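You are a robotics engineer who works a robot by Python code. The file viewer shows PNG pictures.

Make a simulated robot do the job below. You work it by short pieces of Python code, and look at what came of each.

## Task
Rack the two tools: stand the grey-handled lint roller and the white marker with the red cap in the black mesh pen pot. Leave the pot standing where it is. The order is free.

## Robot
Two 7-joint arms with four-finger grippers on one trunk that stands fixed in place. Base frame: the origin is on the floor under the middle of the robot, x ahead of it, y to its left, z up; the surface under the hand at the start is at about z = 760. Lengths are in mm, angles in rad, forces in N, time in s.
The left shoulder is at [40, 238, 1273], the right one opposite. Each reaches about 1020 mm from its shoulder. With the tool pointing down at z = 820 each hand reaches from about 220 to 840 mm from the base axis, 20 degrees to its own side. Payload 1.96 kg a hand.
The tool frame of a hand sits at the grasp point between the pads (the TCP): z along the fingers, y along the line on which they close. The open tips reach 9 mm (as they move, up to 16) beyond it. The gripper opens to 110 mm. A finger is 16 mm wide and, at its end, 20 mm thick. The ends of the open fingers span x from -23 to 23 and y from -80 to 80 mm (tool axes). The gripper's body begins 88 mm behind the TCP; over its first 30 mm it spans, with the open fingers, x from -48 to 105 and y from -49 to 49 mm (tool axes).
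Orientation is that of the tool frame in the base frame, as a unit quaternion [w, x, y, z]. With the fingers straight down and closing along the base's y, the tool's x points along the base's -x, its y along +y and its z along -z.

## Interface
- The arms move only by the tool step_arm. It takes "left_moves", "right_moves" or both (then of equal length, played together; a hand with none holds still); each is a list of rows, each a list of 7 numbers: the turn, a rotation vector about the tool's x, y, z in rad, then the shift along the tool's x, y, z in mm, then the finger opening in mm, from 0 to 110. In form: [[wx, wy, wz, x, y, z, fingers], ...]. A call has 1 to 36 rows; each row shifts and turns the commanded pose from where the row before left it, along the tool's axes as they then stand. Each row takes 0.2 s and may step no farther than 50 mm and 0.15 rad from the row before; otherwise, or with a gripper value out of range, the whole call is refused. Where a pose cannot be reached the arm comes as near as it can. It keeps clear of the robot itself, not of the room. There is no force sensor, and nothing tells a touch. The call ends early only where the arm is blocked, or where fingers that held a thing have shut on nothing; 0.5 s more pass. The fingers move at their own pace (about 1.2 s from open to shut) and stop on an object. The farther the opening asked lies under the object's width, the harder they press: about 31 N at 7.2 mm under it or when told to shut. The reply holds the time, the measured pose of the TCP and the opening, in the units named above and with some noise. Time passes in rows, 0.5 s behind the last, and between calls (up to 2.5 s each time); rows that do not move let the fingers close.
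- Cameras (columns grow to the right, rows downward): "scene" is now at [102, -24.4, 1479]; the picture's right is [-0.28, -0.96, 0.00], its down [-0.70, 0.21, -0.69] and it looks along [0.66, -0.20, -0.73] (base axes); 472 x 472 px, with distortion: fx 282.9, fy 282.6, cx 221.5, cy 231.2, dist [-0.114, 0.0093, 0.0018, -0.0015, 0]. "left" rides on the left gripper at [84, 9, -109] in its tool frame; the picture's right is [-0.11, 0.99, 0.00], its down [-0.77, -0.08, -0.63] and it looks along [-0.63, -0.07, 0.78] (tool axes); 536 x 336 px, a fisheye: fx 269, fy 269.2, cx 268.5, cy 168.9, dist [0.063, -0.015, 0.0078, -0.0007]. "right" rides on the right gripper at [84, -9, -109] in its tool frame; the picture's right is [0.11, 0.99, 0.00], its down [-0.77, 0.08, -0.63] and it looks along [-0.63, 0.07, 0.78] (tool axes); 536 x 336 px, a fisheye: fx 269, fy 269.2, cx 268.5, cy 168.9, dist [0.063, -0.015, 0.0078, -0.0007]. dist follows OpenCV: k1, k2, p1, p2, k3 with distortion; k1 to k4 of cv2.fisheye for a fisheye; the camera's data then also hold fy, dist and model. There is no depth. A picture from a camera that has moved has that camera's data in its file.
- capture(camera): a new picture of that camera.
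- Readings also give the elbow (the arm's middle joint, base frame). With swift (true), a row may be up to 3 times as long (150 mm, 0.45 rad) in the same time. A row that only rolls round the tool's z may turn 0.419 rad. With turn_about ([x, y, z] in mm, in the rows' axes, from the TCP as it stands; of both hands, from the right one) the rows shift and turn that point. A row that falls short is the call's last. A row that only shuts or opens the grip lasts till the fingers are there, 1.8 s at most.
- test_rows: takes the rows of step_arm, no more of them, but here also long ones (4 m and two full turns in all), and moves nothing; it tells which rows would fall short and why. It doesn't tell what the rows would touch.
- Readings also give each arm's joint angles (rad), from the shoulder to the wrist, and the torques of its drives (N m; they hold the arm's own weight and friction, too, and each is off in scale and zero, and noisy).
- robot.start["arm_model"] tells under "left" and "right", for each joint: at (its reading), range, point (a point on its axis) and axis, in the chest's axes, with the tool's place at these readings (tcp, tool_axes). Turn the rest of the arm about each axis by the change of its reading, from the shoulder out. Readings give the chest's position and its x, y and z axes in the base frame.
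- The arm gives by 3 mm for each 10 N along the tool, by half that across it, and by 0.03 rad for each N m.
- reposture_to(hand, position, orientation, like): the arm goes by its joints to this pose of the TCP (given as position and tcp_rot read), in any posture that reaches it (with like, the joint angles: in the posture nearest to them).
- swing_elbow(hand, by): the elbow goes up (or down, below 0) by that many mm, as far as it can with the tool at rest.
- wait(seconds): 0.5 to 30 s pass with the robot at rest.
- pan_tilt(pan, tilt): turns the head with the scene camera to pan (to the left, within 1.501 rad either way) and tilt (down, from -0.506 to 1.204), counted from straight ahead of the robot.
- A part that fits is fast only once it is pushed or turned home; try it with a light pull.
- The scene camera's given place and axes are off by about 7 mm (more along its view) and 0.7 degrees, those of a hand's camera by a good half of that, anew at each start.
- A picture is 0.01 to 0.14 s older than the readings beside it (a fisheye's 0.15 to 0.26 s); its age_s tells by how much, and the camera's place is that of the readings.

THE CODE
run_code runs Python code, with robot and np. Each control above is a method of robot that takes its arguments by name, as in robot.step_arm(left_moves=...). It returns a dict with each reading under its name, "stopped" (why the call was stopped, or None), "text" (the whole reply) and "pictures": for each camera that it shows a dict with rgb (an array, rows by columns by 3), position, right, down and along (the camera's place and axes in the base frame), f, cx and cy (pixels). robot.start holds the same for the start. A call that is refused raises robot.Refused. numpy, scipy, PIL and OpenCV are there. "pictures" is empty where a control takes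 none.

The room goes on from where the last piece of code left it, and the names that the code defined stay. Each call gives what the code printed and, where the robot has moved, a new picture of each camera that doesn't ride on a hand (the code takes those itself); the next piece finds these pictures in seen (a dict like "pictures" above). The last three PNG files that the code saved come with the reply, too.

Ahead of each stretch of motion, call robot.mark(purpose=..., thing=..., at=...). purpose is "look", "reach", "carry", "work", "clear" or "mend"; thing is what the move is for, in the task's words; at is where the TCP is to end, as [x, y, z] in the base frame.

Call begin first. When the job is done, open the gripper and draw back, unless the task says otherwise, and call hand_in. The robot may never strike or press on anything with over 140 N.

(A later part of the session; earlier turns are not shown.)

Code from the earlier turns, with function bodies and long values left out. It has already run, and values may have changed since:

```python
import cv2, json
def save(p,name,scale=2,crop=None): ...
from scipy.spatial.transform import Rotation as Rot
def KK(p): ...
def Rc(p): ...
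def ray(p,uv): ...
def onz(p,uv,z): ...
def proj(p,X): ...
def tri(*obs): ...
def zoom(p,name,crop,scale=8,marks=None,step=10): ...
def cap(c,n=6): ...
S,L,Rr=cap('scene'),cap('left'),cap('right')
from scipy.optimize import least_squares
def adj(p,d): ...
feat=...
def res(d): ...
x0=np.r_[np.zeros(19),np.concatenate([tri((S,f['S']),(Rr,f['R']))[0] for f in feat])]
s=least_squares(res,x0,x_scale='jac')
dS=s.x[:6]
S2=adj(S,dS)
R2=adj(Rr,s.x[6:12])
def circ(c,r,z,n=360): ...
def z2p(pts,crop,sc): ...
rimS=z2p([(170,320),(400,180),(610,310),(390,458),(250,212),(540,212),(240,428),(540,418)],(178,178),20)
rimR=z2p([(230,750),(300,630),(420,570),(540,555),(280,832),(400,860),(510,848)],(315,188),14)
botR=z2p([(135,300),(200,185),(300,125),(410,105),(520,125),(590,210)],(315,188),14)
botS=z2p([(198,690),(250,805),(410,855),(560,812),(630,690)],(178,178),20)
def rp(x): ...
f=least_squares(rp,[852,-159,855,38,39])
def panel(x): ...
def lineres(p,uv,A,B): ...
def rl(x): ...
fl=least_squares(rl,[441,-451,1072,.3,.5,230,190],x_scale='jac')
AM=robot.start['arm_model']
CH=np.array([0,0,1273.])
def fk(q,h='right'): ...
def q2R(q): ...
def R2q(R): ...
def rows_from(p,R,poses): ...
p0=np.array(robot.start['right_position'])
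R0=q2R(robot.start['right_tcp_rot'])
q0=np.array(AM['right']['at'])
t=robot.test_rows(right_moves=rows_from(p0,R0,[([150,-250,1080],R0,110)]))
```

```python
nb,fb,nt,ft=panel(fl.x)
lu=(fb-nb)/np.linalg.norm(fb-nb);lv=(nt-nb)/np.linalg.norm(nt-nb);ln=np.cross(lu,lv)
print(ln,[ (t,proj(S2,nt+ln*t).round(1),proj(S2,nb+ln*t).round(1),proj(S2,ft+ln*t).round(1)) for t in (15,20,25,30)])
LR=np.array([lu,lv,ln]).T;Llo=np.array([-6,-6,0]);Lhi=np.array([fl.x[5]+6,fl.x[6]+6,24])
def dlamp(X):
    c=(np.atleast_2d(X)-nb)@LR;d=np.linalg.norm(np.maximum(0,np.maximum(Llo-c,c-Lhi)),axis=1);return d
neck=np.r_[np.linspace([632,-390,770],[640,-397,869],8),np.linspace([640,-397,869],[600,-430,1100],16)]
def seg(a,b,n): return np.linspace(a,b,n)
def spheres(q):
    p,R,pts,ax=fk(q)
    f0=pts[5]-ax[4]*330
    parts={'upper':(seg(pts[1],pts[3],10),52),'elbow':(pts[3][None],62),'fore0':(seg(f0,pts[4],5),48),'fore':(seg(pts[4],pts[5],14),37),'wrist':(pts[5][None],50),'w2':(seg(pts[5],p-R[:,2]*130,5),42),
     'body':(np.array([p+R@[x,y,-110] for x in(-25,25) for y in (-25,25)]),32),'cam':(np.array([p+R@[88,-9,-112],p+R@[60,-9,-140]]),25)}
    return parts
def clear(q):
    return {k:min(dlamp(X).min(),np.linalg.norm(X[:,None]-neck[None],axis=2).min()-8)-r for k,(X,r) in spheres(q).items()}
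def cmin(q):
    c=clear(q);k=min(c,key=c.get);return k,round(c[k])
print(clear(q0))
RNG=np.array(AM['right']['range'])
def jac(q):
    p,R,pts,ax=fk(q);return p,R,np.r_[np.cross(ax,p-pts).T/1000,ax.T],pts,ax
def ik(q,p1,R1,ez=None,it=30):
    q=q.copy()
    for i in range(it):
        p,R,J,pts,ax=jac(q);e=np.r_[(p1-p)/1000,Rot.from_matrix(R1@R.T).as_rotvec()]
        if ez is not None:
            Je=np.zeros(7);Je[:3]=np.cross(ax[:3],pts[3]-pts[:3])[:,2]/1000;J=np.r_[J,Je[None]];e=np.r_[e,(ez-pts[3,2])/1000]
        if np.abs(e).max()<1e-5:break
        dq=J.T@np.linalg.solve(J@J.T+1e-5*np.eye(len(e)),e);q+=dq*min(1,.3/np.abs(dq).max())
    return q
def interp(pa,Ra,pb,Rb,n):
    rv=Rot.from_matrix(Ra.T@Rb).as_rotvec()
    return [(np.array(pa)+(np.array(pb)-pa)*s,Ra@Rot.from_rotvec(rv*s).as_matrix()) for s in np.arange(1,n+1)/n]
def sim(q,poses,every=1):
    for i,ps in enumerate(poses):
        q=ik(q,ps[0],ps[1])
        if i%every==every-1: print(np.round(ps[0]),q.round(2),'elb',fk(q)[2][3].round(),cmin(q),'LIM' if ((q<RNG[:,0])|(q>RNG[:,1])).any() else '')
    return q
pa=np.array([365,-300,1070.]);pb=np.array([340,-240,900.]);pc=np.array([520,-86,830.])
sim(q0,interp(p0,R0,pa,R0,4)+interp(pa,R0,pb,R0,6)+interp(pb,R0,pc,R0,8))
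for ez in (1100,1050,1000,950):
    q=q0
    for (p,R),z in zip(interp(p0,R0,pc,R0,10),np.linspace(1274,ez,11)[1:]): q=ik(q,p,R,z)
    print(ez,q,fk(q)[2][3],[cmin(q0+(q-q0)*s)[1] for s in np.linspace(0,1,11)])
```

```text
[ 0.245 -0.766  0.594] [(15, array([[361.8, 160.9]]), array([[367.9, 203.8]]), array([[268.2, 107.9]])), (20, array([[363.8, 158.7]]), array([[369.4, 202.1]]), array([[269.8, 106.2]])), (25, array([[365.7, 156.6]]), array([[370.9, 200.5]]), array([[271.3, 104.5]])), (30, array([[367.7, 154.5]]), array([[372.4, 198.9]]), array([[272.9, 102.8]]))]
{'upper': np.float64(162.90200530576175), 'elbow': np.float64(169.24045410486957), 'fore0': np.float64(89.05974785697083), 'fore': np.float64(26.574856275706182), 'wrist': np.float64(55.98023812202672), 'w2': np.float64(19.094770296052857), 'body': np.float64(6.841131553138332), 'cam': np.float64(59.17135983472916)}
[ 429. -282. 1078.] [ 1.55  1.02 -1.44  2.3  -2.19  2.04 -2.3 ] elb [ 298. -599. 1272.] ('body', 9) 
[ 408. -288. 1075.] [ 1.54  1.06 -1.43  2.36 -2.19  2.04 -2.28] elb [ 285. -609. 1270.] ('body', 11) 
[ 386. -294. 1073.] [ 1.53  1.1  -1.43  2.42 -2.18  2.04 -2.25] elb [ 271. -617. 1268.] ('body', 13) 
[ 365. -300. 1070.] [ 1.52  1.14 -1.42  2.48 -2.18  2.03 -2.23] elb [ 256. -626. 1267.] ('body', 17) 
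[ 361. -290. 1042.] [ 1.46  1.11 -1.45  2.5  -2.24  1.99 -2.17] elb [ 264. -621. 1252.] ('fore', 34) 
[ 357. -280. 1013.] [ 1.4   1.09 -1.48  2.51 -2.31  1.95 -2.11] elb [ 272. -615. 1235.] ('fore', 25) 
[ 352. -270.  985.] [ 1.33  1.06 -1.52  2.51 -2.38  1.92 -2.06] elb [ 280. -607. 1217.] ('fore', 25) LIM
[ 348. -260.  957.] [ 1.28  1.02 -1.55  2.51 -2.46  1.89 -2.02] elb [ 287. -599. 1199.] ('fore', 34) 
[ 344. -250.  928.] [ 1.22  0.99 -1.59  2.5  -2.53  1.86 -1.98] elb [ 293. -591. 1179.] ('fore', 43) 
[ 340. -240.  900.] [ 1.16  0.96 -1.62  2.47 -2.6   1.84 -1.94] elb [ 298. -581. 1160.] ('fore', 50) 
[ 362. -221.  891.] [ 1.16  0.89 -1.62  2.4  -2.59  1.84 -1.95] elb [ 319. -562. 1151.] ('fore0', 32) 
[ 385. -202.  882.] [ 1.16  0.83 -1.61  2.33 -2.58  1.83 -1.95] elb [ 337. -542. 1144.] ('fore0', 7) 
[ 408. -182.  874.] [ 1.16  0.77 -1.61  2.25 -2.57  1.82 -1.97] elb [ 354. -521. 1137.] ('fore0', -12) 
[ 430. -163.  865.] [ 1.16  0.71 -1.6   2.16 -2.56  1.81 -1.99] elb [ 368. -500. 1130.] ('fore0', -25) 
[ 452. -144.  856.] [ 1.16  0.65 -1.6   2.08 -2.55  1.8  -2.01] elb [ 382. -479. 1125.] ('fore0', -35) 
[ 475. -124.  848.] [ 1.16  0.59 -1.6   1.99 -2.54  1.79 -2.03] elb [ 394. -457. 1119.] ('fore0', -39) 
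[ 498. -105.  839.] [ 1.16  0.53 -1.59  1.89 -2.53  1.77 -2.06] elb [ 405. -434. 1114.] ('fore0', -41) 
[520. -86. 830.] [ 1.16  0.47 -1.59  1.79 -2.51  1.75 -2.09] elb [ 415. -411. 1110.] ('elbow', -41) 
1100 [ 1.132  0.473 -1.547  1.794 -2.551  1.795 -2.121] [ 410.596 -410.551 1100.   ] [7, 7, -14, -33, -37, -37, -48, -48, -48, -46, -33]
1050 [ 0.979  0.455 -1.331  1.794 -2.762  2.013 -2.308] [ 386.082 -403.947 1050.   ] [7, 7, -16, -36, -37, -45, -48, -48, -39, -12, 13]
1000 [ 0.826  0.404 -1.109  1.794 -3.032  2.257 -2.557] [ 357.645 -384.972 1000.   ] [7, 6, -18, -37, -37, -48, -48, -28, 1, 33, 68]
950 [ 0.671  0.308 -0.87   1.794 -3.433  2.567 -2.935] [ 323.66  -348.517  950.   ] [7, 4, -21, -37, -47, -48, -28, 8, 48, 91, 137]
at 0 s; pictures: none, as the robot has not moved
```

```python
Lhi[2]=31
def jac(q,h):
    p,R,pts,ax=fk(q,h);return p,R,np.r_[np.cross(ax,p-pts).T/1000,ax.T],pts,ax
def ik(q,p1,R1,ez=None,it=40,h='right'):
    q=q.copy()
    for i in range(it):
        p,R,J,pts,ax=jac(q,h);e=np.r_[(p1-p)/1000,Rot.from_matrix(R1@R.T).as_rotvec()]
        if ez is not None:
            Je=np.zeros(7);Je[:3]=np.cross(ax[:3],pts[3]-pts[:3])[:,2]/1000;J=np.r_[J,Je[None]];e=np.r_[e,(ez-pts[3,2])/1000]
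        if np.abs(e).max()<1e-5:break
        dq=J.T@np.linalg.solve(J@J.T+1e-5*np.eye(len(e)),e);q+=dq*min(1,.2/np.abs(dq).max())
    return q
def spheres(q,h='right'):
    p,R,pts,ax=fk(q,h)
    d=pts[5]-pts[4];f0=pts[5]-d/np.linalg.norm(d)*330
    return {'upper':(seg(pts[1],pts[3],10),52),'elbow':(pts[3][None],62),'fore0':(seg(f0,pts[4],5),48),'fore':(seg(pts[4],pts[5],14),37),'wrist':(pts[5][None],50),'w2':(seg(pts[5],p-R[:,2]*130,5),42),
     'body':(np.array([p+R@[x,y,-110] for x in(-25,25) for y in (-25,25)]),32),'cam':(np.array([p+R@[92,0,-116],p+R@[60,0,-140]]),28),
     'fing':(np.concatenate([seg(p+R@[x,s*30,-88],p+R@[x,s*67,0],5) for x in (-12,12) for s in (-1,1)]),15)}
qL0=np.array(AM['left']['at']);SR=spheres(q0)
def cl_left(q):
    sp=spheres(q,'left')
    a={k:min(dlamp(X).min(),np.linalg.norm(X[:,None]-neck[None],axis=2).min()-8)-r for k,(X,r) in sp.items()}
    b={(k,k2):np.linalg.norm(X[:,None]-Y[None],axis=2).min()-r-r2 for k,(X,r) in sp.items() for k2,(Y,r2) in SR.items()}
    t={k:X[:,2].min()-r-760 for k,(X,r) in sp.items() if k!='fing'}
    return [(min(c,key=c.get),round(min(c.values()))) for c in (a,b,t)]
for q4 in (0.035,.1,.2,.3,.4,.5,.6,.7,.8):
    q=qL0.copy();q[3]=q4;pts=fk(q,'left')[2];print(q4,np.linalg.norm(pts[5]-pts[1]).round(1),end='; ')
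print()
def simL(q,poses,every=1):
    for i,ps in enumerate(poses):
        qn=ik(q,ps[0],ps[1],h='left');dq=np.abs(qn-q).max();q=qn
        if i%every==every-1 or i==len(poses)-1:
            pts=fk(q,'left')[2];print(np.round(ps[0]),q.round(2),'dq%.2f'%dq,'elb',pts[3].round(),'reach',round(np.linalg.norm(ps[0]-228*ps[1][:,2]-pts[1])),cl_left(q),'LIM' if ((q<RNG[:,0])|(q>RNG[:,1])).any() else '')
    return q
def U(v): v=np.array(v,float);return v/np.linalg.norm(v)
def frame(x,z):
    x=U(x);z=np.array(z,float);z=U(z-x*(x@z));return np.array([x,np.cross(z,x),z]).T
def rv(a,deg): return Rot.from_rotvec(U(a)*np.radians(deg)).as_matrix()
def az(d): return np.array([np.cos(np.radians(d)),np.sin(np.radians(d)),0])
Z=np.array([0,0,1.])
pL0=np.array(robot.start['left_position']);RL0=q2R(robot.start['left_tcp_rot'])
ar=U([.235,.972,0]);Rg=frame(ar,-Z+np.cross(ar,Z)*np.tan(np.radians(8)));pg=np.array([606,-251,790.])
print(Rg)
Ri=frame(-Z,az(-20));pi_=np.array([851,-159,1020.])
path=interp(pL0,RL0,pg+[-10,10,70],Rg,12)+interp(pg+[-10,10,70],Rg,pg,Rg,2)+interp(pg,Rg,pg+[0,10,50],Rg,2)+interp(pg+[0,10,50],Rg,pi_,Ri,16)+interp(pi_,Ri,pi_-Z*110,Ri,4)
simL(qL0,path,2)
print(robot.test_rows(left_moves=rows_from(pL0,RL0,[(p,R,80) for p,R in path]))['text'])
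```

```text
0.035 787.0; 0.1 788.3; 0.2 788.7; 0.3 787.2; 0.4 783.7; 0.5 778.3; 0.6 771.0; 0.7 761.8; 0.8 750.7; 
[[ 0.235  0.963  0.135]
 [ 0.972 -0.233 -0.033]
 [ 0.     0.139 -0.99 ]]
[681.  64. 974.] [ 1.3   0.28 -1.28  1.32  1.95 -2.11  1.2 ] dq0.08 elb [ 461.  329. 1165.] reach 663 [('wrist', 289), (('fing', 'fing'), 267), ('body', 291)] 
[664.   3. 951.] [ 1.25  0.18 -1.27  1.32  1.87 -2.1   1.02] dq0.09 elb [ 461.  285. 1142.] reach 664 [('wrist', 228), (('body', 'fing'), 209), ('body', 267)] 
[647. -58. 928.] [ 1.2   0.07 -1.27  1.28  1.77 -2.09  0.8 ] dq0.11 elb [ 457.  236. 1121.] reach 672 [('wrist', 175), (('body', 'fing'), 152), ('body', 243)] 
[ 630. -119.  906.] [ 1.15 -0.05 -1.27  1.22  1.66 -2.04  0.56] dq0.13 elb [ 447.  185. 1104.] reach 685 [('wrist', 134), (('wrist', 'fing'), 103), ('body', 220)] 
[ 613. -180.  883.] [ 1.12 -0.17 -1.29  1.11  1.55 -1.97  0.28] dq0.14 elb [ 431.  131. 1093.] reach 705 [('wrist', 107), (('wrist', 'fing'), 52), ('body', 197)] 
[ 596. -241.  860.] [ 1.09 -0.31 -1.31  0.95  1.44 -1.85 -0.04] dq0.16 elb [ 410.   75. 1091.] reach 730 [('wrist', 83), (('fore', 'fing'), 21), ('body', 173)] 
[ 606. -251.  790.] [ 1.04 -0.4  -1.34  0.67  1.3  -1.61 -0.26] dq0.16 elb [ 384.   37. 1078.] reach 765 [('body', 86), (('fore', 'fing'), 37), ('body', 103)] 
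[ 606. -241.  840.] [ 1.08 -0.33 -1.3   0.86  1.39 -1.78 -0.12] dq0.09 elb [ 403.   65. 1087.] reach 743 [('wrist', 92), (('fore', 'fing'), 29), ('body', 153)] 
[ 637. -231.  862.] [ 1.06 -0.21 -1.26  1.04  1.29 -1.63 -0.02] dq0.08 elb [ 418.  116. 1075.] reach 716 [('wrist', 118), (('wrist', 'fing'), 44), ('body', 165)] 
[ 667. -220.  885.] [ 1.04 -0.12 -1.22  1.16  1.15 -1.46  0.06] dq0.09 elb [ 421.  156. 1061.] reach 695 [('fing', 138), (('wrist', 'fing'), 65), ('cam', 167)] 
[ 698. -210.  908.] [ 1.   -0.05 -1.16  1.24  0.98 -1.29  0.14] dq0.09 elb [ 418.  185. 1046.] reach 680 [('fing', 135), (('wrist', 'fing'), 89), ('cam', 161)] 
[ 728. -200.  930.] [ 0.95 -0.02 -1.1   1.28  0.79 -1.11  0.24] dq0.10 elb [ 409.  202. 1029.] reach 672 [('fing', 143), (('wrist', 'fing'), 109), ('cam', 153)] 
[ 759. -190.  952.] [ 0.89 -0.01 -1.02  1.28  0.55 -0.93  0.35] dq0.12 elb [ 396.  204. 1010.] reach 672 [('fing', 162), (('wrist', 'fing'), 125), ('cam', 145)] 
[ 790. -180.  975.] [ 0.83 -0.05 -0.9   1.24  0.28 -0.76  0.47] dq0.14 elb [379. 189. 991.] reach 681 [('fing', 175), (('wrist', 'fing'), 136), ('cam', 140)] 
[ 820. -169.  998.] [ 0.77 -0.14 -0.72  1.15 -0.07 -0.56  0.6 ] dq0.18 elb [360. 153. 978.] reach 698 [('fing', 183), (('wrist', 'fing'), 144), ('cam', 137)] 
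[ 851. -159. 1020.] [ 0.72 -0.32 -0.41  1.   -0.56 -0.31  0.75] dq0.28 elb [338.  88. 981.] reach 723 [('body', 189), (('wrist', 'fing'), 151), ('cam', 140)] 
[ 851. -159.  965.] [ 0.69 -0.41 -0.17  0.86 -0.91 -0.07  0.75] dq0.20 elb [321.  56. 982.] reach 744 [('body', 217), (('fore', 'fing'), 167), ('cam', 85)] LIM
[ 851. -159.  910.] [ 0.74 -0.54  0.35  0.63 -1.14  0.27  0.35] dq0.26 elb [ 322.   20. 1009.] reach 768 [('body', 231), (('fore0', 'fing'), 160), ('cam', 30)] LIM
left hand would fall short: row 14 (row 14: the arm would meet the robot's body; short by 16.0 mm and 0.0 rad; another posture of the arm reaches the last pose)
at 0 s; pictures: scene
```

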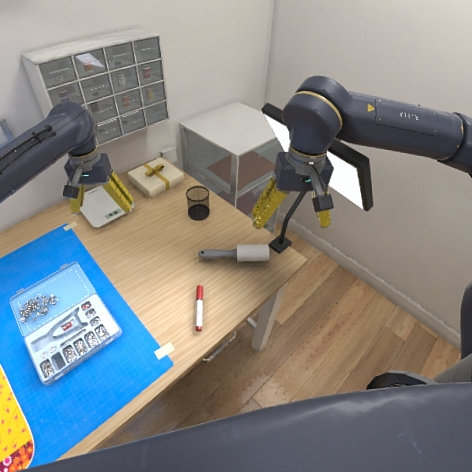

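```python
def wrap(a): return (a+np.pi)%(2*np.pi)-np.pi
def sols(p,R,ez,h='right'):
    out=[];rs=np.random.RandomState(0)
    for k in range(14):
        q=np.r_[.9,.4,-1.1,1.3,rs.uniform(-3,3),(1.5 if k%2 else -1.5),rs.uniform(-3,3)]
        q=ik(q,p,R,ez,it=80,h=h);q=wrap(q);pp,RR,pts,_=fk(q,h)
        if np.linalg.norm(pp-p)<.5 and np.abs(RR-R).max()<.005 and abs(pts[3,2]-ez)<1 and not any(np.abs(q-o).max()<.02 for o in out): out.append(q)
    return sorted(out,key=lambda q:-q[5])
def show(n,p,R,ezs,h='right'):
    print('==',n)
    for ez in ezs:
        for q in sols(np.array(p,float),R,ez,h):
            print(ez,q.round(2),fk(q,h)[2][3].round(),cmin(q) if h=='right' else cl_left(q),'LIM' if ((q<RNG[:,0])|(q>RNG[:,1])).any() else '')
am=U([-.97,.243,0])
show('marker x=+a',[520,-86,778],frame(am,-Z),[1050,1020,980,940])
show('roller x=+a',[606,-251,790],frame(ar,-Z),[1080,1050,1020,980,940])
show('roller x=+a psi8',[606,-251,790],Rg,[1080,1050,1020,980,940])
show('ins cam down az0',[851,-159,1020],frame(-Z,az(0)),[1020,980,940])
show('ins cam down az25',[851,-159,1020],frame(-Z,az(25)),[1020,980,940])
show('ins cam down low',[851,-159,910],frame(-Z,az(0)),[1020,980,940,900])
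show('ins cam down lean',[891,-159,895],rv([0,1,0],28)@frame(-Z,az(0)),[1050,1020,980,940])
```

```text
== marker x=+a
1050 [ 0.99  0.45 -1.47  1.71 -2.67  1.8  -2.2 ] [ 387. -401. 1050.] ('elbow', 14) 
1050 [ 0.99  0.45 -1.47  1.71  1.6  -1.8   2.06] [ 387. -401. 1050.] ('elbow', 14) 
1020 [ 0.9   0.44 -1.33  1.71 -2.8   1.93 -2.33] [ 369. -396. 1020.] ('elbow', 44) 
1020 [ 0.9   0.44 -1.33  1.71  1.59 -1.93  2.07] [ 369. -396. 1020.] ('elbow', 44) 
980 [ 0.77  0.39 -1.13  1.71 -3.02  2.11 -2.52] [ 342. -380.  980.] ('elbow', 92) LIM
980 [ 0.77  0.39 -1.13  1.71  1.58 -2.12  2.07] [ 342. -380.  980.] ('elbow', 92) 
940 [ 0.64  0.32 -0.92  1.71  2.99  2.32 -2.79] [ 310. -352.  940.] ('elbow', 149) LIM
940 [ 0.64  0.32 -0.92  1.71  1.56 -2.32  2.07] [ 310. -352.  940.] ('elbow', 149) 
== roller x=+a
1080 [ 1.    0.65 -1.33  1.51 -2.53  1.72 -1.02] [ 357. -482. 1080.] ('fore0', -25) 
1080 [ 1.    0.65 -1.33  1.51  1.66 -1.72 -3.11] [ 357. -482. 1080.] ('fore0', -25) LIM
1050 [ 0.9   0.63 -1.16  1.51 -2.68  1.85 -1.13] [ 344. -473. 1050.] ('fore0', 0) 
1050 [ 0.9   0.63 -1.16  1.51  1.63 -1.85 -3.1 ] [ 344. -473. 1050.] ('fore0', 0) LIM
1020 [ 0.81  0.58 -0.98  1.51 -2.85  1.98 -1.26] [ 330. -459. 1020.] ('fore0', 28) 
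1020 [ 0.81  0.58 -0.98  1.51  1.6  -1.98 -3.1 ] [ 330. -459. 1020.] ('fore0', 28) LIM
980 [ 0.69  0.5  -0.75  1.51 -3.11  2.18 -1.48] [ 313. -429.  980.] ('fore0', 71) LIM
980 [ 0.69  0.5  -0.75  1.51  1.56 -2.18 -3.1 ] [ 313. -429.  980.] ('fore0', 71) LIM
940 [ 0.59  0.36 -0.49  1.51  2.81  2.4  -1.79] [ 296. -381.  940.] ('body', 80) 
940 [ 0.59  0.36 -0.49  1.51  1.49 -2.4  -3.11] [ 296. -381.  940.] ('body', 80) LIM
== roller x=+a psi8
1080 [ 0.99  0.69 -1.36  1.62 -2.64  1.64 -0.88] [ 347. -494. 1080.] ('fore0', -21) 
1080 [ 0.99  0.69 -1.36  1.62  1.48 -1.64 -3.04] [ 347. -494. 1080.] ('fore0', -21) LIM
1050 [ 0.89  0.66 -1.19  1.62 -2.76  1.75 -1.  ] [ 333. -487. 1050.] ('fore0', 4) 
1050 [ 0.89  0.66 -1.19  1.62  1.46 -1.75 -3.05] [ 333. -487. 1050.] ('fore0', 4) LIM
1020 [ 0.79  0.62 -1.03  1.62 -2.9   1.87 -1.12] [ 318. -474. 1020.] ('fore0', 31) LIM
1020 [ 0.79  0.62 -1.03  1.62  1.44 -1.87 -3.07] [ 318. -474. 1020.] ('fore0', 31) LIM
980 [ 0.67  0.55 -0.8   1.62 -3.1   2.04 -1.32] [ 299. -448.  980.] ('fore0', 70) LIM
980 [ 0.67  0.55 -0.81  1.62  1.4  -2.04 -3.1 ] [ 299. -448.  980.] ('fore0', 70) LIM
940 [ 0.56  0.43 -0.57  1.62  2.91  2.21 -1.58] [ 280. -406.  940.] ('body', 86) LIM
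940 [ 0.56  0.43 -0.57  1.62  1.34 -2.21  3.13] [ 280. -406.  940.] ('body', 86) LIM
== ins cam down az0
1020 [ 0.88  0.42 -1.07  1.43  2.3   0.96 -1.9 ] [ 370. -393. 1020.] ('elbow', 45) 
1020 [ 0.88  0.42 -1.07  1.43 -0.33 -0.96  1.75] [ 370. -393. 1020.] ('elbow', 45) 
980 [ 0.76  0.34 -0.83  1.43  2.32  0.85 -2.08] [ 349. -364.  980.] ('elbow', 97) 
980 [ 0.76  0.34 -0.83  1.43 -0.38 -0.85  1.51] [ 349. -364.  980.] ('elbow', 97) 
940 [ 0.64  0.2  -0.54  1.43  2.38  0.7  -2.34] [ 324. -311.  940.] ('body', 159) 
940 [ 0.64  0.2  -0.54  1.43 -0.4  -0.7   1.16] [ 324. -311.  940.] ('body', 159) 
== ins cam down az25
1020 [ 0.83  0.51 -0.92  1.36  2.74  0.22 -1.95] [ 349. -433. 1020.] ('fore0', 31) 
1020 [ 0.83  0.51 -0.92  1.36 -0.29 -0.22  1.31] [ 349. -433. 1020.] ('fore0', 31) 
980 [ 0.72  0.41 -0.66  1.36 -2.77  0.23 -2.92] [ 333. -398.  980.] ('fore0', 81) 
980 [ 0.72  0.41 -0.66  1.36  0.48 -0.23  0.34] [ 333. -398.  980.] ('fore0', 81) 
940 [ 0.62  0.24 -0.32  1.36 -2.36  0.42  2.58] [ 318. -332.  940.] ('wrist', 86) 
940 [ 0.62  0.24 -0.32  1.36  0.99 -0.42 -0.35] [ 318. -332.  940.] ('wrist', 86) 
== ins cam down low
1020 [ 0.91  0.39 -1.36  1.18  2.08  0.99 -1.46] [ 378. -375. 1020.] ('elbow', 52) 
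1020 [ 0.91  0.39 -1.36  1.18 -0.54 -0.99  2.21] [ 378. -375. 1020.] ('elbow', 52) 
980 [ 0.78  0.34 -1.08  1.18  2.02  0.83 -1.58] [ 351. -359.  980.] ('elbow', 99) 
980 [ 0.78  0.34 -1.08  1.18 -0.69 -0.83  2.  ] [ 351. -359.  980.] ('elbow', 99) 
940 [ 0.65  0.24 -0.75  1.18  1.98  0.64 -1.72] [ 321. -323.  940.] ('elbow', 160) 
940 [ 0.65  0.24 -0.75  1.18 -0.84 -0.64  1.75] [ 321. -323.  940.] ('elbow', 160) 
== ins cam down lean
1050 [ 0.99  0.32 -1.17  1.09  2.97  0.88 -2.23] [ 407. -351. 1050.] ('elbow', 41) LIM
1050 [ 0.99  0.32 -1.17  1.09  0.3  -0.88  1.37] [ 407. -351. 1050.] ('elbow', 41) 
1020 [ 0.9   0.27 -0.94  1.09  2.93  0.89 -2.42] [ 392. -333. 1020.] ('elbow', 76) LIM
1020 [ 0.9   0.27 -0.94  1.09  0.25 -0.89  1.19] [ 392. -333. 1020.] ('elbow', 76) 
980 [ 0.78  0.15 -0.57  1.09  2.85  0.88 -2.74] [ 370. -286.  980.] ('elbow', 141) 
980 [ 0.78  0.15 -0.57  1.09  0.17 -0.88  0.87] [ 370. -286.  980.] ('elbow', 141)
at 0 s; pictures: none, as the robot has not moved
```

```python
SL=spheres(qL0,'left')
def cl_all(q):
    sp=spheres(q)
    a={k:min(dlamp(X).min(),np.linalg.norm(X[:,None]-neck[None],axis=2).min()-8)-r for k,(X,r) in sp.items()}
    b={(k,k2):np.linalg.norm(X[:,None]-Y[None],axis=2).min()-r-r2 for k,(X,r) in sp.items() for k2,(Y,r2) in SL.items()}
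    t={k:X[:,2].min()-r-760 for k,(X,r) in sp.items() if k!='fing'}
    return [(min(c,key=c.get),round(min(c.values()))) for c in (a,b,t)]
Rm=frame(-am,-Z)
def jpath(qa,qb,n=21):
    qs=[qa+(qb-qa)*s for s in np.linspace(0,1,n)];ps=np.array([fk(q)[0] for q in qs]);d=ps[-1]-ps[0]
    s=np.clip((ps-ps[0])@d/(d@d),0,1);dev=np.linalg.norm(ps-ps[0]-s[:,None]*d,axis=1).max()
    return min(cmin(q)[1] for q in qs),round(dev),round(min(ps[0,2],ps[-1,2])-ps[:,2].min())
goals=[]
for pg_ in ([510,-86,880],[450,-110,900],[400,-130,900]):
  for ez in (1020,980):
    for q in sols(np.array(pg_,float),Rm,ez):
        if q[5]<0: goals.append((pg_,ez,q));print(pg_,ez,q,cmin(q))
pa=np.array([362,-300,1075.])
qa=q0
for p,R in interp(p0,R0,pa,R0,4): qa=ik(qa,p,R)
for pb in ([362,-300,1074],[352,-330,1000],[340,-320,930],[310,-290,870],[330,-240,880],[280,-260,830]):
    q=qa
    for p,R in interp(pa,R0,np.array(pb,float),R0,8): q=ik(q,p,R)
    print(pb,q.round(2),fk(q)[2][3].round(),cmin(q),[jpath(q,g[2]) for g in goals])
```

```text
[510, -86, 880] 1020 [ 0.882  0.414 -1.09   1.888  1.917 -2.404 -0.756] ('elbow', 46)
[510, -86, 880] 980 [ 0.765  0.345 -0.918  1.888  2.031 -2.699 -0.623] ('elbow', 97)
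[450, -110, 900] 1020 [ 0.855  0.497 -1.09   2.11   2.055 -2.517 -0.536] ('elbow', 42)
[450, -110, 900] 980 [ 0.736  0.43  -0.929  2.11   2.303 -2.903 -0.289] ('elbow', 89)
[400, -130, 900] 1020 [ 0.827  0.569 -1.125  2.267  2.069 -2.514 -0.438] ('fore0', 46)
[400, -130, 900] 980 [ 0.703  0.507 -0.966  2.267  2.327 -2.889 -0.196] ('fore0', 93)
[362, -300, 1074] [ 1.53  1.14 -1.41  2.49 -2.17  2.04 -2.23] [ 255. -626. 1269.] ('body', 16) [(-48, 367, 0), (-48, 382, 0), (-32, 360, 0), (-29, 372, 0), (-14, 352, 0), (-14, 363, 0)]
[352, -330, 1000] [ 1.37  1.24 -1.5   2.49 -2.31  1.88 -2.24] [ 213. -646. 1240.] ('wrist', 8) [(-32, 328, 0), (-25, 345, 0), (-13, 324, 0), (-6, 338, 0), (7, 326, 0), (7, 340, 0)]
[340, -320, 930] [ 1.21  1.2  -1.58  2.48 -2.47  1.76 -2.14] [ 218. -639. 1206.] ('wrist', 44) [(-12, 278, 0), (-3, 297, 0), (4, 278, 0), (12, 290, 0), (21, 285, 0), (30, 297, 0)]
[310, -290, 870] [ 1.07  1.11 -1.66  2.5  -2.67  1.72 -1.99] [ 236. -621. 1162.] ('fore', 94) [(9, 246, 0), (22, 262, 0), (20, 249, 0), (34, 259, 0), (35, 259, 0), (48, 268, 0)]
[330, -240, 880] [ 1.12  0.96 -1.65  2.47 -2.66  1.82 -1.92] [ 292. -581. 1147.] ('fore', 62) [(2, 286, 0), (12, 301, 0), (13, 286, 0), (23, 296, 0), (27, 294, 0), (35, 304, 0)]
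[280, -260, 830] [ 0.97  1.02 -1.73  2.5  -2.84  1.74 -1.87] [ 252. -598. 1122.] ('fore0', 115) [(21, 247, 0), (40, 258, 0), (30, 244, 0), (50, 253, 0), (42, 254, 0), (62, 260, 0)]
at 0 s; pictures: none, as the robot has not moved
```

```python
from scipy.interpolate import CubicSpline, PchipInterpolator
SH=np.array([40,-238.3,1273])
gq={}
for pg_ in ([500,-81,850],[480,-90,850],[500,-81,835]):
  for ez in (980,960):
    for q in sols(np.array(pg_,float),Rm,ez):
        if q[5]<0: gq[(tuple(pg_),ez)]=q;print(pg_,ez,q,cmin(q))
def stage1(Wend,q6e,n=20,verbose=False):
    Ws=np.array([[450,-275.8,1307.9],[405,-268,1307],[372,-264,1297],[366,-264,1255],[358,-264,1200],[338,-264,1135],Wend])
    s=np.r_[0,np.cumsum(np.linalg.norm(np.diff(Ws,axis=0),axis=1))];s/=s[-1];W=PchipInterpolator(s,Ws)
    Rend=q6e;rvec=Rot.from_matrix(R0.T@Rend).as_rotvec()
    out=[];q=q0
    for u in np.arange(1,n+1)/n:
        R=R0@Rot.from_rotvec(rvec*u).as_matrix();p=W(u)+227.8*R[:,2];out.append((p,R));q=ik(q,p,R)
        if verbose: print(p.round(),q.round(2),fk(q)[2][3].round(),cl_all(q))
    return out,q
for Wend in ([300,-264,1060],[290,-264,1020],[300,-240,1030]):
  for tilt in (55,65):
    Re=rv([.98,-.17,0],tilt)@R0
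    o,q=stage1(Wend,Re)
    print(Wend,tilt,o[-1][0].round(),q.round(2),[jpath(q,g) for g in gq.values()])
```

```text
[500, -81, 850] 980 [ 0.763  0.372 -1.009  1.878  1.852 -2.482 -0.765] ('elbow', 94)
[500, -81, 850] 960 [ 0.702  0.332 -0.918  1.878  1.901 -2.63  -0.71 ] ('elbow', 122)
[480, -90, 850] 980 [ 0.752  0.41  -1.03   1.947  1.867 -2.48  -0.723] ('elbow', 90)
[480, -90, 850] 960 [ 0.69   0.372 -0.941  1.947  1.922 -2.626 -0.666] ('elbow', 117)
[500, -81, 835] 980 [ 0.763  0.382 -1.043  1.858  1.782 -2.395 -0.83 ] ('elbow', 93)
[500, -81, 835] 960 [ 0.7    0.345 -0.951  1.858  1.812 -2.525 -0.795] ('elbow', 120)
[300, -264, 1060] 55 [332. -80. 929.] [ 0.58  1.   -1.19  2.46 -2.39  0.8  -1.8 ] [(86, 251, 2), (96, 259, 2), (87, 253, 2), (98, 260, 2), (87, 252, 1), (98, 260, 1)]
[300, -264, 1060] 65 [335. -61. 964.] [ 0.52  0.98 -1.11  2.46 -2.28  0.64 -1.83] [(90, 242, 2), (104, 250, 3), (89, 243, 2), (105, 250, 2), (90, 243, 1), (105, 250, 1)]
[290, -264, 1020] 55 [322. -80. 889.] [ 0.51  0.99 -1.24  2.41 -2.43  0.71 -1.82] [(91, 224, 5), (110, 230, 6), (89, 228, 5), (110, 234, 6), (90, 228, 4), (111, 236, 4)]
[290, -264, 1020] 65 [325. -61. 924.] [ 0.47  0.98 -1.18  2.41 -2.3   0.55 -1.87] [(92, 219, 6), (115, 226, 7), (90, 223, 6), (115, 229, 7), (92, 222, 4), (116, 230, 4)]
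[300, -240, 1030] 55 [332. -56. 899.] [ 0.54  0.92 -1.23  2.41 -2.49  0.8  -1.78] [(91, 245, 4), (110, 252, 3), (89, 248, 3), (110, 255, 3), (90, 246, 2), (111, 254, 2)]
[300, -240, 1030] 65 [335. -37. 934.] [ 0.49  0.9  -1.16  2.41 -2.37  0.64 -1.81] [(93, 236, 4), (116, 244, 4), (90, 238, 4), (116, 246, 4), (92, 237, 3), (116, 244, 3)]
at 0 s; pictures: none, as the robot has not moved
```

```python
Re=rv([.98,-.17,0],55)@R0
o1,q1=stage1([300,-260,1040],Re,16,True)
rows1=rows_from(p0,R0,[(p,R,max(60,110-5*(i+1))) for i,(p,R) in enumerate(o1)])
print(np.linalg.norm(np.array(rows1)[:,3:6],axis=1))
print(robot.test_rows(right_moves=rows1)['text'])
```

```text
[ 431. -258. 1080.] [ 1.52  1.   -1.39  2.3  -2.16  2.   -2.25] [ 308. -592. 1264.] [('fore', 20), (('fing', 'fing'), 316), ('body', 396)]
[ 412. -241. 1081.] [ 1.47  1.   -1.34  2.37 -2.13  1.95 -2.16] [ 305. -594. 1255.] [('fore', 22), (('fing', 'fing'), 317), ('body', 395)]
[ 390. -225. 1079.] [ 1.43  1.01 -1.29  2.44 -2.11  1.89 -2.07] [ 302. -595. 1244.] [('fore', 28), (('fing', 'body'), 322), ('body', 390)]
[ 380. -211. 1072.] [ 1.37  1.01 -1.25  2.48 -2.1   1.82 -2.01] [ 299. -596. 1232.] [('fore', 28), (('fing', 'cam'), 317), ('body', 380)]
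[ 379. -198. 1053.] [ 1.3   1.01 -1.25  2.49 -2.13  1.73 -1.97] [ 295. -596. 1213.] [('fore', 21), (('fing', 'cam'), 309), ('body', 358)]
[ 379. -185. 1034.] [ 1.22  1.01 -1.24  2.49 -2.17  1.64 -1.94] [ 290. -597. 1194.] [('fore', 15), (('fing', 'fing'), 301), ('body', 335)]
[ 378. -172. 1017.] [ 1.15  1.01 -1.24  2.49 -2.2   1.56 -1.92] [ 284. -597. 1177.] [('fore', 18), (('fing', 'fing'), 293), ('body', 315)]
[ 377. -160. 1002.] [ 1.08  1.01 -1.23  2.49 -2.23  1.47 -1.9 ] [ 277. -596. 1160.] [('fore', 28), (('fing', 'fing'), 287), ('body', 295)]
[ 374. -149.  987.] [ 1.01  1.01 -1.23  2.49 -2.26  1.39 -1.88] [ 269. -596. 1144.] [('fore', 40), (('fing', 'fing'), 284), ('body', 276)]
[ 369. -137.  974.] [ 0.94  1.01 -1.23  2.49 -2.29  1.3  -1.86] [ 259. -596. 1128.] [('fore', 54), (('fing', 'fing'), 283), ('body', 258)]
[ 364. -126.  961.] [ 0.87  1.01 -1.22  2.49 -2.32  1.21 -1.84] [ 249. -596. 1113.] [('fore', 68), (('fing', 'fing'), 283), ('body', 240)]
[ 359. -116.  949.] [ 0.81  1.   -1.22  2.48 -2.35  1.12 -1.83] [ 238. -595. 1099.] [('fore', 83), (('fing', 'fing'), 285), ('body', 222)]
[ 353. -106.  938.] [ 0.74  1.   -1.22  2.47 -2.37  1.04 -1.82] [ 227. -594. 1085.] [('fore', 98), (('fing', 'fing'), 288), ('body', 206)]
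[346. -95. 928.] [ 0.68  0.99 -1.22  2.46 -2.39  0.95 -1.81] [ 216. -592. 1071.] [('fore', 114), (('fing', 'fing'), 292), ('body', 189)]
[339. -86. 918.] [ 0.61  0.99 -1.21  2.44 -2.4   0.86 -1.81] [ 205. -590. 1059.] [('fore', 130), (('fing', 'fing'), 297), ('body', 174)]
[332. -76. 909.] [ 0.55  0.98 -1.21  2.43 -2.41  0.77 -1.81] [ 193. -588. 1047.] [('fore', 146), (('fing', 'fing'), 303), ('body', 158)]
[26.215 25.364 27.493 18.863 22.943 22.748 20.671 19.766 18.843 18.2   17.488 16.719 16.293 15.872 15.433 14.983]
every row is in reach
at 0 s; pictures: scene
```

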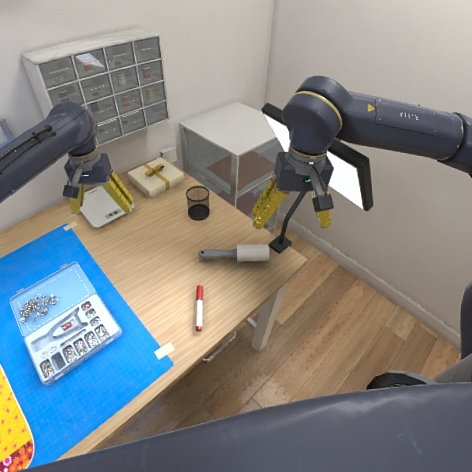

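```python
Ws=np.array([[450,-275.8,1307.9],[405,-276,1311],[368,-286,1300],[362,-289,1255],[354,-287,1200],[336,-276,1135],[300,-260,1040]])
s=np.r_[0,np.cumsum(np.linalg.norm(np.diff(Ws,axis=0),axis=1))];s/=s[-1];W=PchipInterpolator(s,Ws)
rvec=Rot.from_matrix(R0.T@Re).as_rotvec();o1=[];q=q0
for i,u in enumerate(np.arange(1,17)/16):
    R=R0@Rot.from_rotvec(rvec*u).as_matrix();p=W(u)+227.8*R[:,2];o1.append((p,R,max(60,110-5*(i+1))));q=ik(q,p,R);print(q.round(2),fk(q)[2][3].round(),cmin(q))
st=dict(p=p0.copy(),R=R0.copy(),g=110,q=q0.copy())
def upd(r):
    st['q']=np.array(r['right_joint angles']);st['mp']=np.array(r['right_position']);st['mR']=q2R(r['right_tcp_rot']);st['r']=r
    print('stopped',r['stopped'],'t',r['time'],'pos',st['mp'],'err',st['mp']-st['p'],Rot.from_matrix(st['R'].T@st['mR']).as_rotvec(),'grip',r['right_grip_width'])
    print(' q',st['q'],'elbow',r['right_elbow'],cl_all(st['q']),'tau',r['right_joint torques'])
def go(poses):
    rows=rows_from(st['p'],st['R'],poses);r=robot.step_arm(right_moves=rows)
    st.update(p=np.array(poses[-1][0],float),R=poses[-1][1],g=poses[-1][2]);upd(r)
    if r['stopped'] or 'short' in r['text']: print(r['text'])
    return r
def test(poses): return robot.test_rows(right_moves=rows_from(st['p'],st['R'],poses))['text']
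t=test(o1);print(t)
if t.startswith('every'):
    robot.mark(purpose='reach',thing='white marker with the red cap',at=[500,-81,850])
    r=go(o1[:4]);print(r['text'])
```

```text
[ 1.52  1.01 -1.39  2.3  -2.15  2.   -2.26] [ 304. -595. 1266.] ('body', 17)
[ 1.48  1.02 -1.33  2.37 -2.11  1.95 -2.18] [ 297. -599. 1258.] ('fore', 27)
[ 1.44  1.05 -1.28  2.44 -2.08  1.88 -2.12] [ 285. -608. 1249.] ('fore', 35)
[ 1.38  1.08 -1.25  2.48 -2.07  1.81 -2.07] [ 274. -614. 1239.] ('fore', 38)
[ 1.31  1.09 -1.24  2.49 -2.09  1.71 -2.04] [ 268. -616. 1223.] ('fore', 31)
[ 1.23  1.09 -1.24  2.5  -2.11  1.61 -2.  ] [ 262. -616. 1206.] ('fore', 23)
[ 1.16  1.09 -1.24  2.5  -2.14  1.52 -1.97] [ 258. -616. 1190.] ('fore', 21)
[ 1.09  1.09 -1.23  2.5  -2.17  1.43 -1.95] [ 252. -615. 1174.] ('fore', 28)
[ 1.02  1.08 -1.23  2.49 -2.2   1.34 -1.92] [ 247. -614. 1159.] ('fore', 40)
[ 0.95  1.07 -1.24  2.49 -2.24  1.26 -1.89] [ 243. -611. 1142.] ('fore', 53)
[ 0.89  1.05 -1.24  2.49 -2.28  1.17 -1.86] [ 238. -607. 1126.] ('fore', 68)
[ 0.82  1.04 -1.24  2.48 -2.31  1.09 -1.84] [ 232. -604. 1110.] ('fore', 82)
[ 0.76  1.02 -1.24  2.47 -2.35  1.01 -1.82] [ 224. -600. 1094.] ('fore', 97)
[ 0.69  1.01 -1.24  2.46 -2.38  0.93 -1.81] [ 215. -597. 1079.] ('fore', 112)
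[ 0.63  1.   -1.24  2.44 -2.4   0.84 -1.8 ] [ 206. -593. 1064.] ('fore', 128)
[ 0.57  0.98 -1.23  2.43 -2.42  0.76 -1.8 ] [ 196. -589. 1050.] ('fore', 145)
every row is in reach
stopped None t 1.3 pos [ 377.9 -233.3 1078.2] err [ 1.581 -0.196  1.763] [ 0.003 -0.002 -0.003] grip 90.6
 q [ 1.393  1.077 -1.257  2.475 -2.066  1.81  -2.07 ] elbow [273.4, -613.8, 1241.9] [('fore', 38), (('fing', 'body'), 337), ('body', 386)] tau [18.52, 0.8, 10.82, 1.38, 0.02, 0.16, -0.11]
time: 1.3
left_position: [697.8, 125.7, 996.4]
left_tcp_rot: [0.0, 0.122, 0.993, 0.001]
left_grip_width: 110.1
left_joint angles: [1.346, 0.37, -1.286, 1.299, 2.033, -2.107, 1.358]
left_joint torques: [35.48, 0.52, 7.9, 6.12, 0.06, 0.46, 0.3]
left_elbow: [453.9, 367.1, 1190.1]
right_position: [377.9, -233.3, 1078.2]
right_tcp_rot: [0.007, 0.121, 0.986, 0.118]
right_grip_width: 90.6
right_joint angles: [1.393, 1.077, -1.257, 2.475, -2.066, 1.81, -2.07]
right_joint torques: [18.52, 0.8, 10.82, 1.38, 0.02, 0.16, -0.11]
right_elbow: [273.4, -613.8, 1241.9]
right joints allow a turn about the tool's z of: [5.76, -0.873]
chest position: [0.9, -0.5, 1274.0]
chest axes: [[1.0, 0.0, 0.0], [0.0, 1.0, 0.0], [0.0, 0.0, 1.0]]
head pan, tilt: [-0.288, 0.815]
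at 1 s; pictures: scene
```

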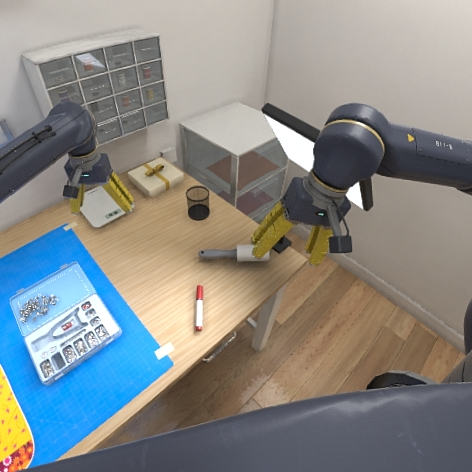

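```python
Rb=cap('right',3)
r=go(o1[4:])
Rc1=cap('right',3);save(Rb,'r0.png');save(Rc1,'r.png')
```

```text
stopped None t 4.2 pos [331.7 -75.8 910.1] err [-0.194  0.343  0.761] [ 0.001  0.003 -0.001] grip 60.8
 q [ 0.574  0.981 -1.23   2.426 -2.405  0.761 -1.806] elbow [195.6, -588.5, 1046.8] [('fore', 143), (('fing', 'fing'), 302), ('body', 161)] tau [13.28, 9.74, 8.63, 8.54, 0.06, -0.54, -0.17]
at 4 s; pictures: scene, r0.png, r.png
```

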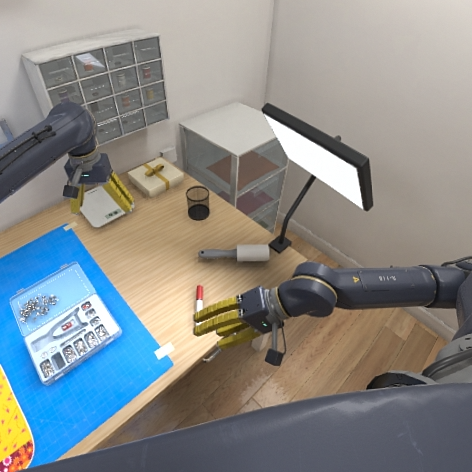

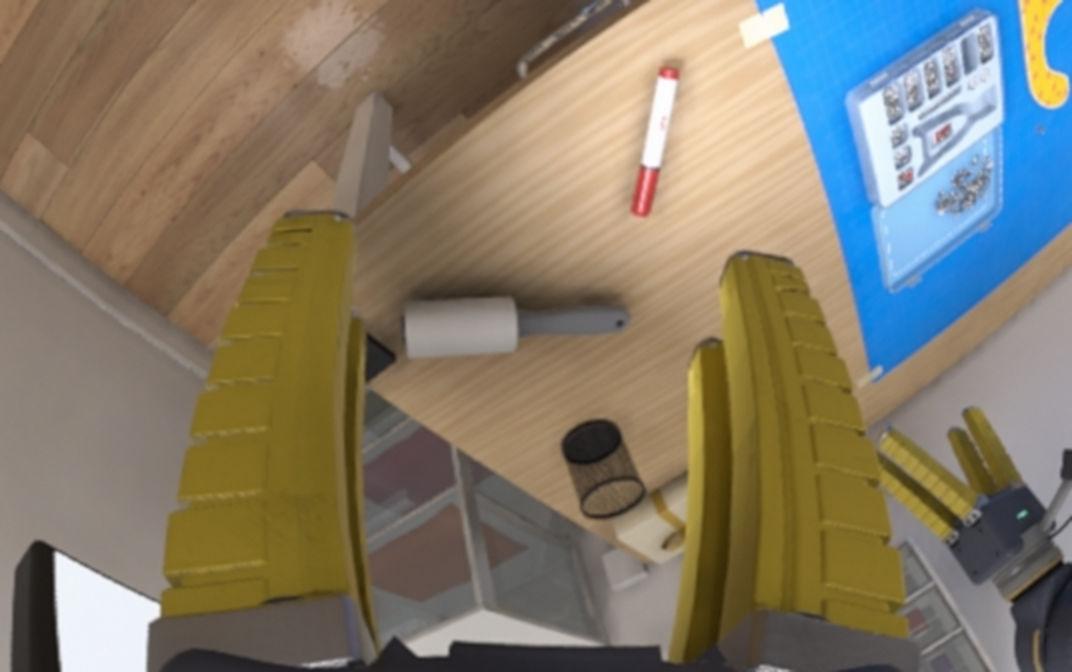

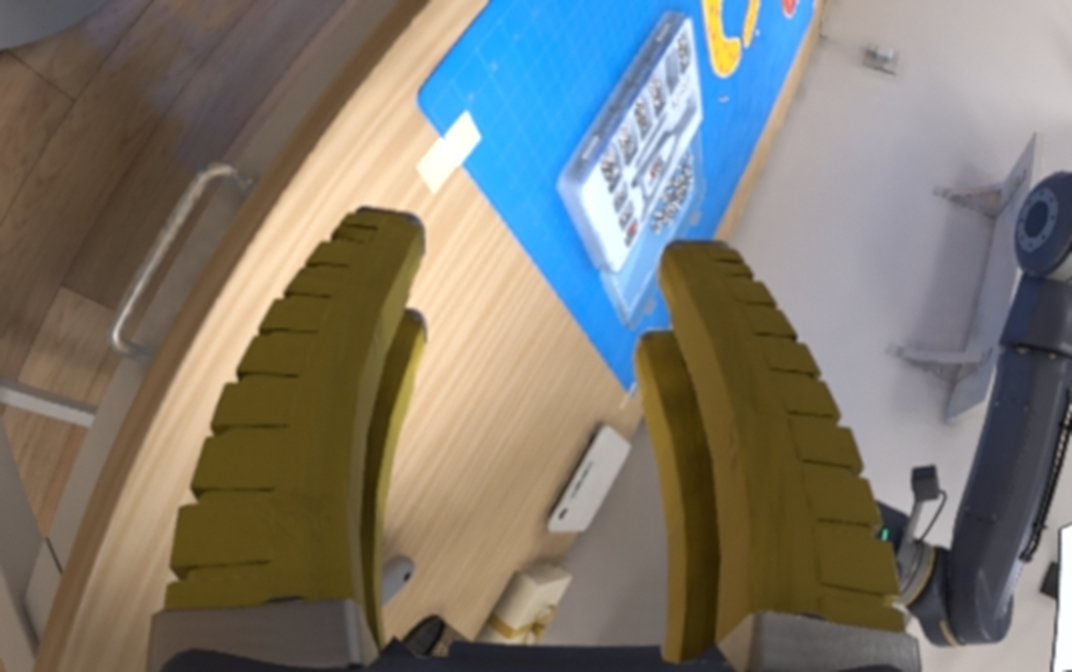

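```python
print('tail',onz(Rb,(334.5,34),769),'cap',onz(Rb,(320,107),769))
pot=np.array([851,-159,760.])
pm=np.array([520,-86,778.]);Rr_g=frame(-ar,-Z);pr=np.array([603,-263,790.])
Rv=frame(Z,az(-8))
def plan_all(pA,RA):
    Rml=rv(az(-8),25)@Rv;Rrl=rv(az(-8),-26)@Rv
    W=[(pA,RA,1),(pm+Z*45,Rm,6),(pm,Rm,2),(pm+Z*40,Rm,2),(pot+Z*235,Rv,16),(pot+[10,-30,125],Rml,6),(pot+[-70,-30,165],Rml,4),(pr+[0,10,90],Rr_g,14),(pr,Rr_g,4),(pr+[0,10,50],Rr_g,2),(pot+Z*275,Rv,20),(pot+[-10,40,140],Rrl,6),(pot+[-120,40,160],Rrl,4)]
    out=[]
    for a,b in zip(W[:-1],W[1:]): out+=interp(a[0],a[1],b[0],b[1],b[2])
    return out
for tilt,pA in [(30,[480,-40,880]),(40,[470,-30,890]),(45,[450,-30,890])]:
  RA=rv([.97,-.24,0],tilt)@Rm
  for ez in (970,950):
    qg=[q for q in sols(np.array(pA,float),RA,ez) if q[5]<0][0]
    print(tilt,pA,ez,qg,jpath(st['q'],qg))
RA=rv([.97,-.24,0],40)@Rm;pA=np.array([470,-30,890.]);qg=[q for q in sols(pA,RA,950) if q[5]<0][0]
sim(qg,plan_all(pA,RA),2)
```

```text
tail [403.883 -51.05  769.   ] cap [535.938 -82.727 769.   ]
30 [480, -40, 880] 970 [ 0.65   0.528 -0.927  2.073  1.51  -1.721 -1.209] (97, 214, 0)
30 [480, -40, 880] 950 [ 0.589  0.484 -0.837  2.073  1.528 -1.817 -1.215] (107, 223, 0)
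40 [470, -30, 890] 970 [ 0.606  0.59  -0.93   2.117  1.429 -1.449 -1.337] (102, 195, 0)
40 [470, -30, 890] 950 [ 0.544  0.547 -0.838  2.117  1.45  -1.541 -1.35 ] (113, 204, 0)
45 [450, -30, 890] 970 [ 0.562  0.643 -0.948  2.166  1.365 -1.292 -1.392] (112, 186, 0)
45 [450, -30, 890] 950 [ 0.496  0.601 -0.854  2.166  1.392 -1.381 -1.411] (123, 195, 0)
[487. -49. 868.] [ 0.68  0.53 -0.96  2.04  1.52 -1.75 -1.2 ] elb [ 302. -439.  977.] ('fore0', 95) 
[503. -67. 845.] [ 0.8   0.49 -1.1   1.93  1.61 -1.94 -1.08] elb [ 339. -421. 1001.] ('elbow', 63) 
[520. -86. 823.] [ 0.9   0.43 -1.23  1.78  1.7  -2.11 -0.97] elb [ 371. -396. 1024.] ('elbow', 41) 
[520. -86. 778.] [ 0.82  0.41 -1.21  1.71  1.58 -2.04 -1.07] elb [ 353. -388.  996.] ('elbow', 72) 
[520. -86. 818.] [ 0.89  0.43 -1.22  1.78  1.69 -2.11 -0.98] elb [ 369. -395. 1019.] ('elbow', 46) 
[561. -95. 840.] [ 0.9   0.44 -1.21  1.81  1.51 -2.1  -1.01] elb [ 372. -397. 1024.] ('elbow', 40) 
[ 603. -104.  862.] [ 0.9   0.44 -1.19  1.83  1.31 -2.07 -1.06] elb [ 372. -398. 1026.] ('elbow', 37) 
[ 644. -113.  884.] [ 0.91  0.44 -1.2   1.82  1.08 -1.98 -1.13] elb [ 373. -401. 1029.] ('elbow', 34) 
[ 686. -122.  906.] [ 0.93  0.45 -1.22  1.8   0.84 -1.86 -1.19] elb [ 376. -404. 1035.] ('elbow', 27) 
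[ 727. -132.  929.] [ 0.95  0.46 -1.27  1.74  0.6  -1.71 -1.22] elb [ 381. -406. 1043.] ('elbow', 19) 
[ 768. -141.  951.] [ 0.98  0.46 -1.33  1.65  0.35 -1.56 -1.21] elb [ 387. -406. 1052.] ('elbow', 10) 
[ 810. -150.  973.] [ 1.02  0.44 -1.38  1.53  0.09 -1.41 -1.15] elb [ 395. -399. 1060.] ('elbow', 5) 
[ 851. -159.  995.] [ 1.04  0.41 -1.42  1.35 -0.18 -1.29 -1.02] elb [ 405. -383. 1067.] ('elbow', 7) 
[ 854. -169.  958.] [ 0.99  0.39 -1.4   1.27 -0.29 -1.22 -0.84] elb [ 396. -376. 1046.] ('elbow', 28) 
[ 858. -179.  922.] [ 0.94  0.37 -1.38  1.17 -0.4  -1.15 -0.64] elb [ 387. -366. 1028.] ('elbow', 49) 
[ 861. -189.  885.] [ 0.9   0.33 -1.36  1.05 -0.51 -1.08 -0.43] elb [ 381. -352. 1012.] ('elbow', 71) 
[ 821. -189.  905.] [ 0.86  0.42 -1.32  1.29 -0.43 -1.2  -0.52] elb [ 360. -389. 1005.] ('elbow', 61) 
[ 781. -189.  925.] [ 0.81  0.49 -1.29  1.49 -0.37 -1.3  -0.59] elb [ 341. -417. 1000.] ('elbow', 64) 
[ 756. -198.  919.] [ 0.74  0.47 -1.14  1.61 -0.07 -1.49 -0.66] elb [ 327. -411.  982.] ('elbow', 87) 
[ 730. -207.  912.] [ 0.68  0.42 -0.96  1.7   0.2  -1.7  -0.67] elb [ 316. -395.  962.] ('elbow', 112) 
[ 705. -216.  906.] [ 0.62  0.35 -0.77  1.74  0.44 -1.94 -0.63] elb [ 306. -368.  943.] ('cam', 111) 
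[ 679. -226.  899.] [ 0.57  0.25 -0.54  1.76  0.67 -2.2  -0.56] elb [ 299. -330.  924.] ('cam', 98) 
[ 654. -235.  893.] [ 0.54  0.1  -0.29  1.74  0.86 -2.49 -0.46] elb [ 295. -275.  912.] ('cam', 86) 
[ 628. -244.  886.] [ 0.56 -0.1   0.04  1.7   0.99 -2.84 -0.35] elb [ 301. -195.  916.] ('cam', 65) 
[ 603. -253.  880.] [ 0.67 -0.33  0.46  1.65  0.95 -3.14 -0.31] elb [ 326. -109.  960.] ('cam', 45) LIM
[ 603. -258.  835.] [ 0.57 -0.19  0.29  1.59  1.04 -2.97 -0.27] elb [ 302. -165.  922.] ('cam', 40) LIM
[ 603. -263.  790.] [ 0.5  -0.03  0.1   1.52  1.07 -2.71 -0.29] elb [ 280. -229.  900.] ('cam', 37) 
[ 603. -253.  840.] [ 0.57 -0.2   0.29  1.6   1.09 -3.03 -0.21] elb [ 303. -160.  925.] ('cam', 44) LIM
[ 628. -244.  860.] [ 0.56 -0.05 -0.    1.62  1.1  -2.88 -0.23] elb [ 302. -215.  916.] ('cam', 60) LIM
[ 653. -234.  879.] [ 0.59  0.08 -0.26  1.63  1.05 -2.69 -0.3 ] elb [ 314. -264.  925.] ('cam', 87) 
[ 677. -225.  898.] [ 0.65  0.17 -0.48  1.63  0.95 -2.52 -0.4 ] elb [ 330. -299.  942.] ('cam', 88) 
[ 702. -215.  918.] [ 0.72  0.24 -0.66  1.63  0.83 -2.37 -0.5 ] elb [ 346. -325.  964.] ('cam', 92) 
[ 727. -206.  938.] [ 0.79  0.3  -0.84  1.62  0.71 -2.21 -0.6 ] elb [ 362. -345.  987.] ('elbow', 98) 
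[ 752. -197.  957.] [ 0.87  0.34 -1.    1.6   0.58 -2.06 -0.7 ] elb [ 377. -361. 1012.] ('elbow', 66) 
[ 777. -187.  976.] [ 0.95  0.38 -1.15  1.58  0.44 -1.9  -0.79] elb [ 391. -374. 1037.] ('elbow', 37) 
[ 801. -178.  996.] [ 1.02  0.41 -1.29  1.54  0.3  -1.73 -0.87] elb [ 403. -384. 1063.] ('elbow', 10) 
[ 826. -168. 1016.] [ 1.1   0.43 -1.43  1.49  0.14 -1.56 -0.93] elb [ 413. -392. 1088.] ('elbow', -15) 
[ 851. -159. 1035.] [ 1.17  0.44 -1.55  1.42 -0.03 -1.38 -0.96] elb [ 423. -396. 1113.] ('elbow', -35) 
[ 848. -146.  990.] [ 1.15  0.39 -1.63  1.34 -0.07 -1.39 -1.01] elb [ 424. -375. 1098.] ('elbow', -11) 
[ 844. -132.  945.] [ 1.12  0.33 -1.7   1.25 -0.11 -1.4  -1.06] elb [ 425. -351. 1082.] ('elbow', 17) 
[ 841. -119.  900.] [ 1.09  0.26 -1.76  1.13 -0.14 -1.39 -1.12] elb [ 423. -322. 1065.] ('elbow', 50) 
[ 786. -119.  910.] [ 1.05  0.35 -1.72  1.38 -0.1  -1.57 -1.15] elb [ 407. -360. 1055.] ('elbow', 30) 
[ 731. -119.  920.] [ 1.    0.42 -1.68  1.58 -0.07 -1.72 -1.18] elb [ 388. -388. 1042.] ('elbow', 25)
at 4 s; pictures: none, as the robot has not moved
```

```python
def simq(q,poses):
    qs=[]
    for ps in poses: q=ik(q,ps[0],ps[1]);qs.append(q)
    return np.array(qs)
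for tilt,pA in [(45,[470,-40,890]),(50,[470,-40,900]),(55,[480,-40,910]),(50,[490,-60,900])]:
  RA=rv([.97,-.24,0],tilt)@Rm;pA=np.array(pA,float)
  for ez in (930,910):
    qg=[q for q in sols(pA,RA,ez) if q[5]<0][0]
    qs=simq(qg,plan_all(pA,RA)[:32])
    print(tilt,pA,ez,qg,jpath(st['q'],qg),'min lamp',min(cmin(q)[1] for q in qs),'q6',qs[:,5].min().round(2),[fk(qs[i])[2][3].round() for i in (5,7,25)])
```

```text
45 [470. -40. 890.] 930 [ 0.438  0.541 -0.713  2.116  1.469 -1.495 -1.482] (126, 205, 0) min lamp 12 q6 -2.16 [array([ 365., -392., 1013.]), array([ 345., -383.,  985.]), array([ 402., -382., 1060.])]
45 [470. -40. 890.] 910 [ 0.381  0.477 -0.616  2.116  1.493 -1.606 -1.493] (131, 216, 0) min lamp 23 q6 -2.24 [array([ 355., -384.,  997.]), array([ 333., -374.,  969.]), array([ 396., -380., 1049.])]
50 [470. -40. 900.] 930 [ 0.412  0.563 -0.689  2.12   1.478 -1.384 -1.564] (128, 192, 0) min lamp 8 q6 -2.13 [array([ 369., -394., 1019.]), array([ 349., -386.,  991.]), array([ 404., -383., 1063.])]
50 [470. -40. 900.] 910 [ 0.356  0.499 -0.593  2.12   1.504 -1.496 -1.573] (133, 203, 0) min lamp 19 q6 -2.21 [array([ 359., -387., 1003.]), array([ 338., -377.,  975.]), array([ 398., -381., 1053.])]
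55 [480. -40. 910.] 930 [ 0.399  0.572 -0.662  2.094  1.513 -1.283 -1.665] (128, 178, 0) min lamp 5 q6 -2.11 [array([ 371., -396., 1024.]), array([ 353., -388.,  996.]), array([ 405., -383., 1067.])]
55 [480. -40. 910.] 910 [ 0.345  0.506 -0.564  2.094  1.538 -1.397 -1.671] (133, 189, 0) min lamp 15 q6 -2.19 [array([ 362., -390., 1008.]), array([ 341., -380.,  980.]), array([ 400., -381., 1056.])]
50 [490. -60. 900.] 930 [ 0.406  0.561 -0.621  2.068  1.55  -1.42  -1.632] (124, 193, 0) min lamp 12 q6 -2.16 [array([ 365., -392., 1013.]), array([ 345., -383.,  985.]), array([ 402., -382., 1060.])]
50 [490. -60. 900.] 910 [ 0.355  0.492 -0.524  2.068  1.572 -1.537 -1.633] (123, 205, 0) min lamp 22 q6 -2.24 [array([ 355., -384.,  997.]), array([ 334., -374.,  969.]), array([ 396., -380., 1050.])]
at 4 s; pictures: none, as the robot has not moved
```

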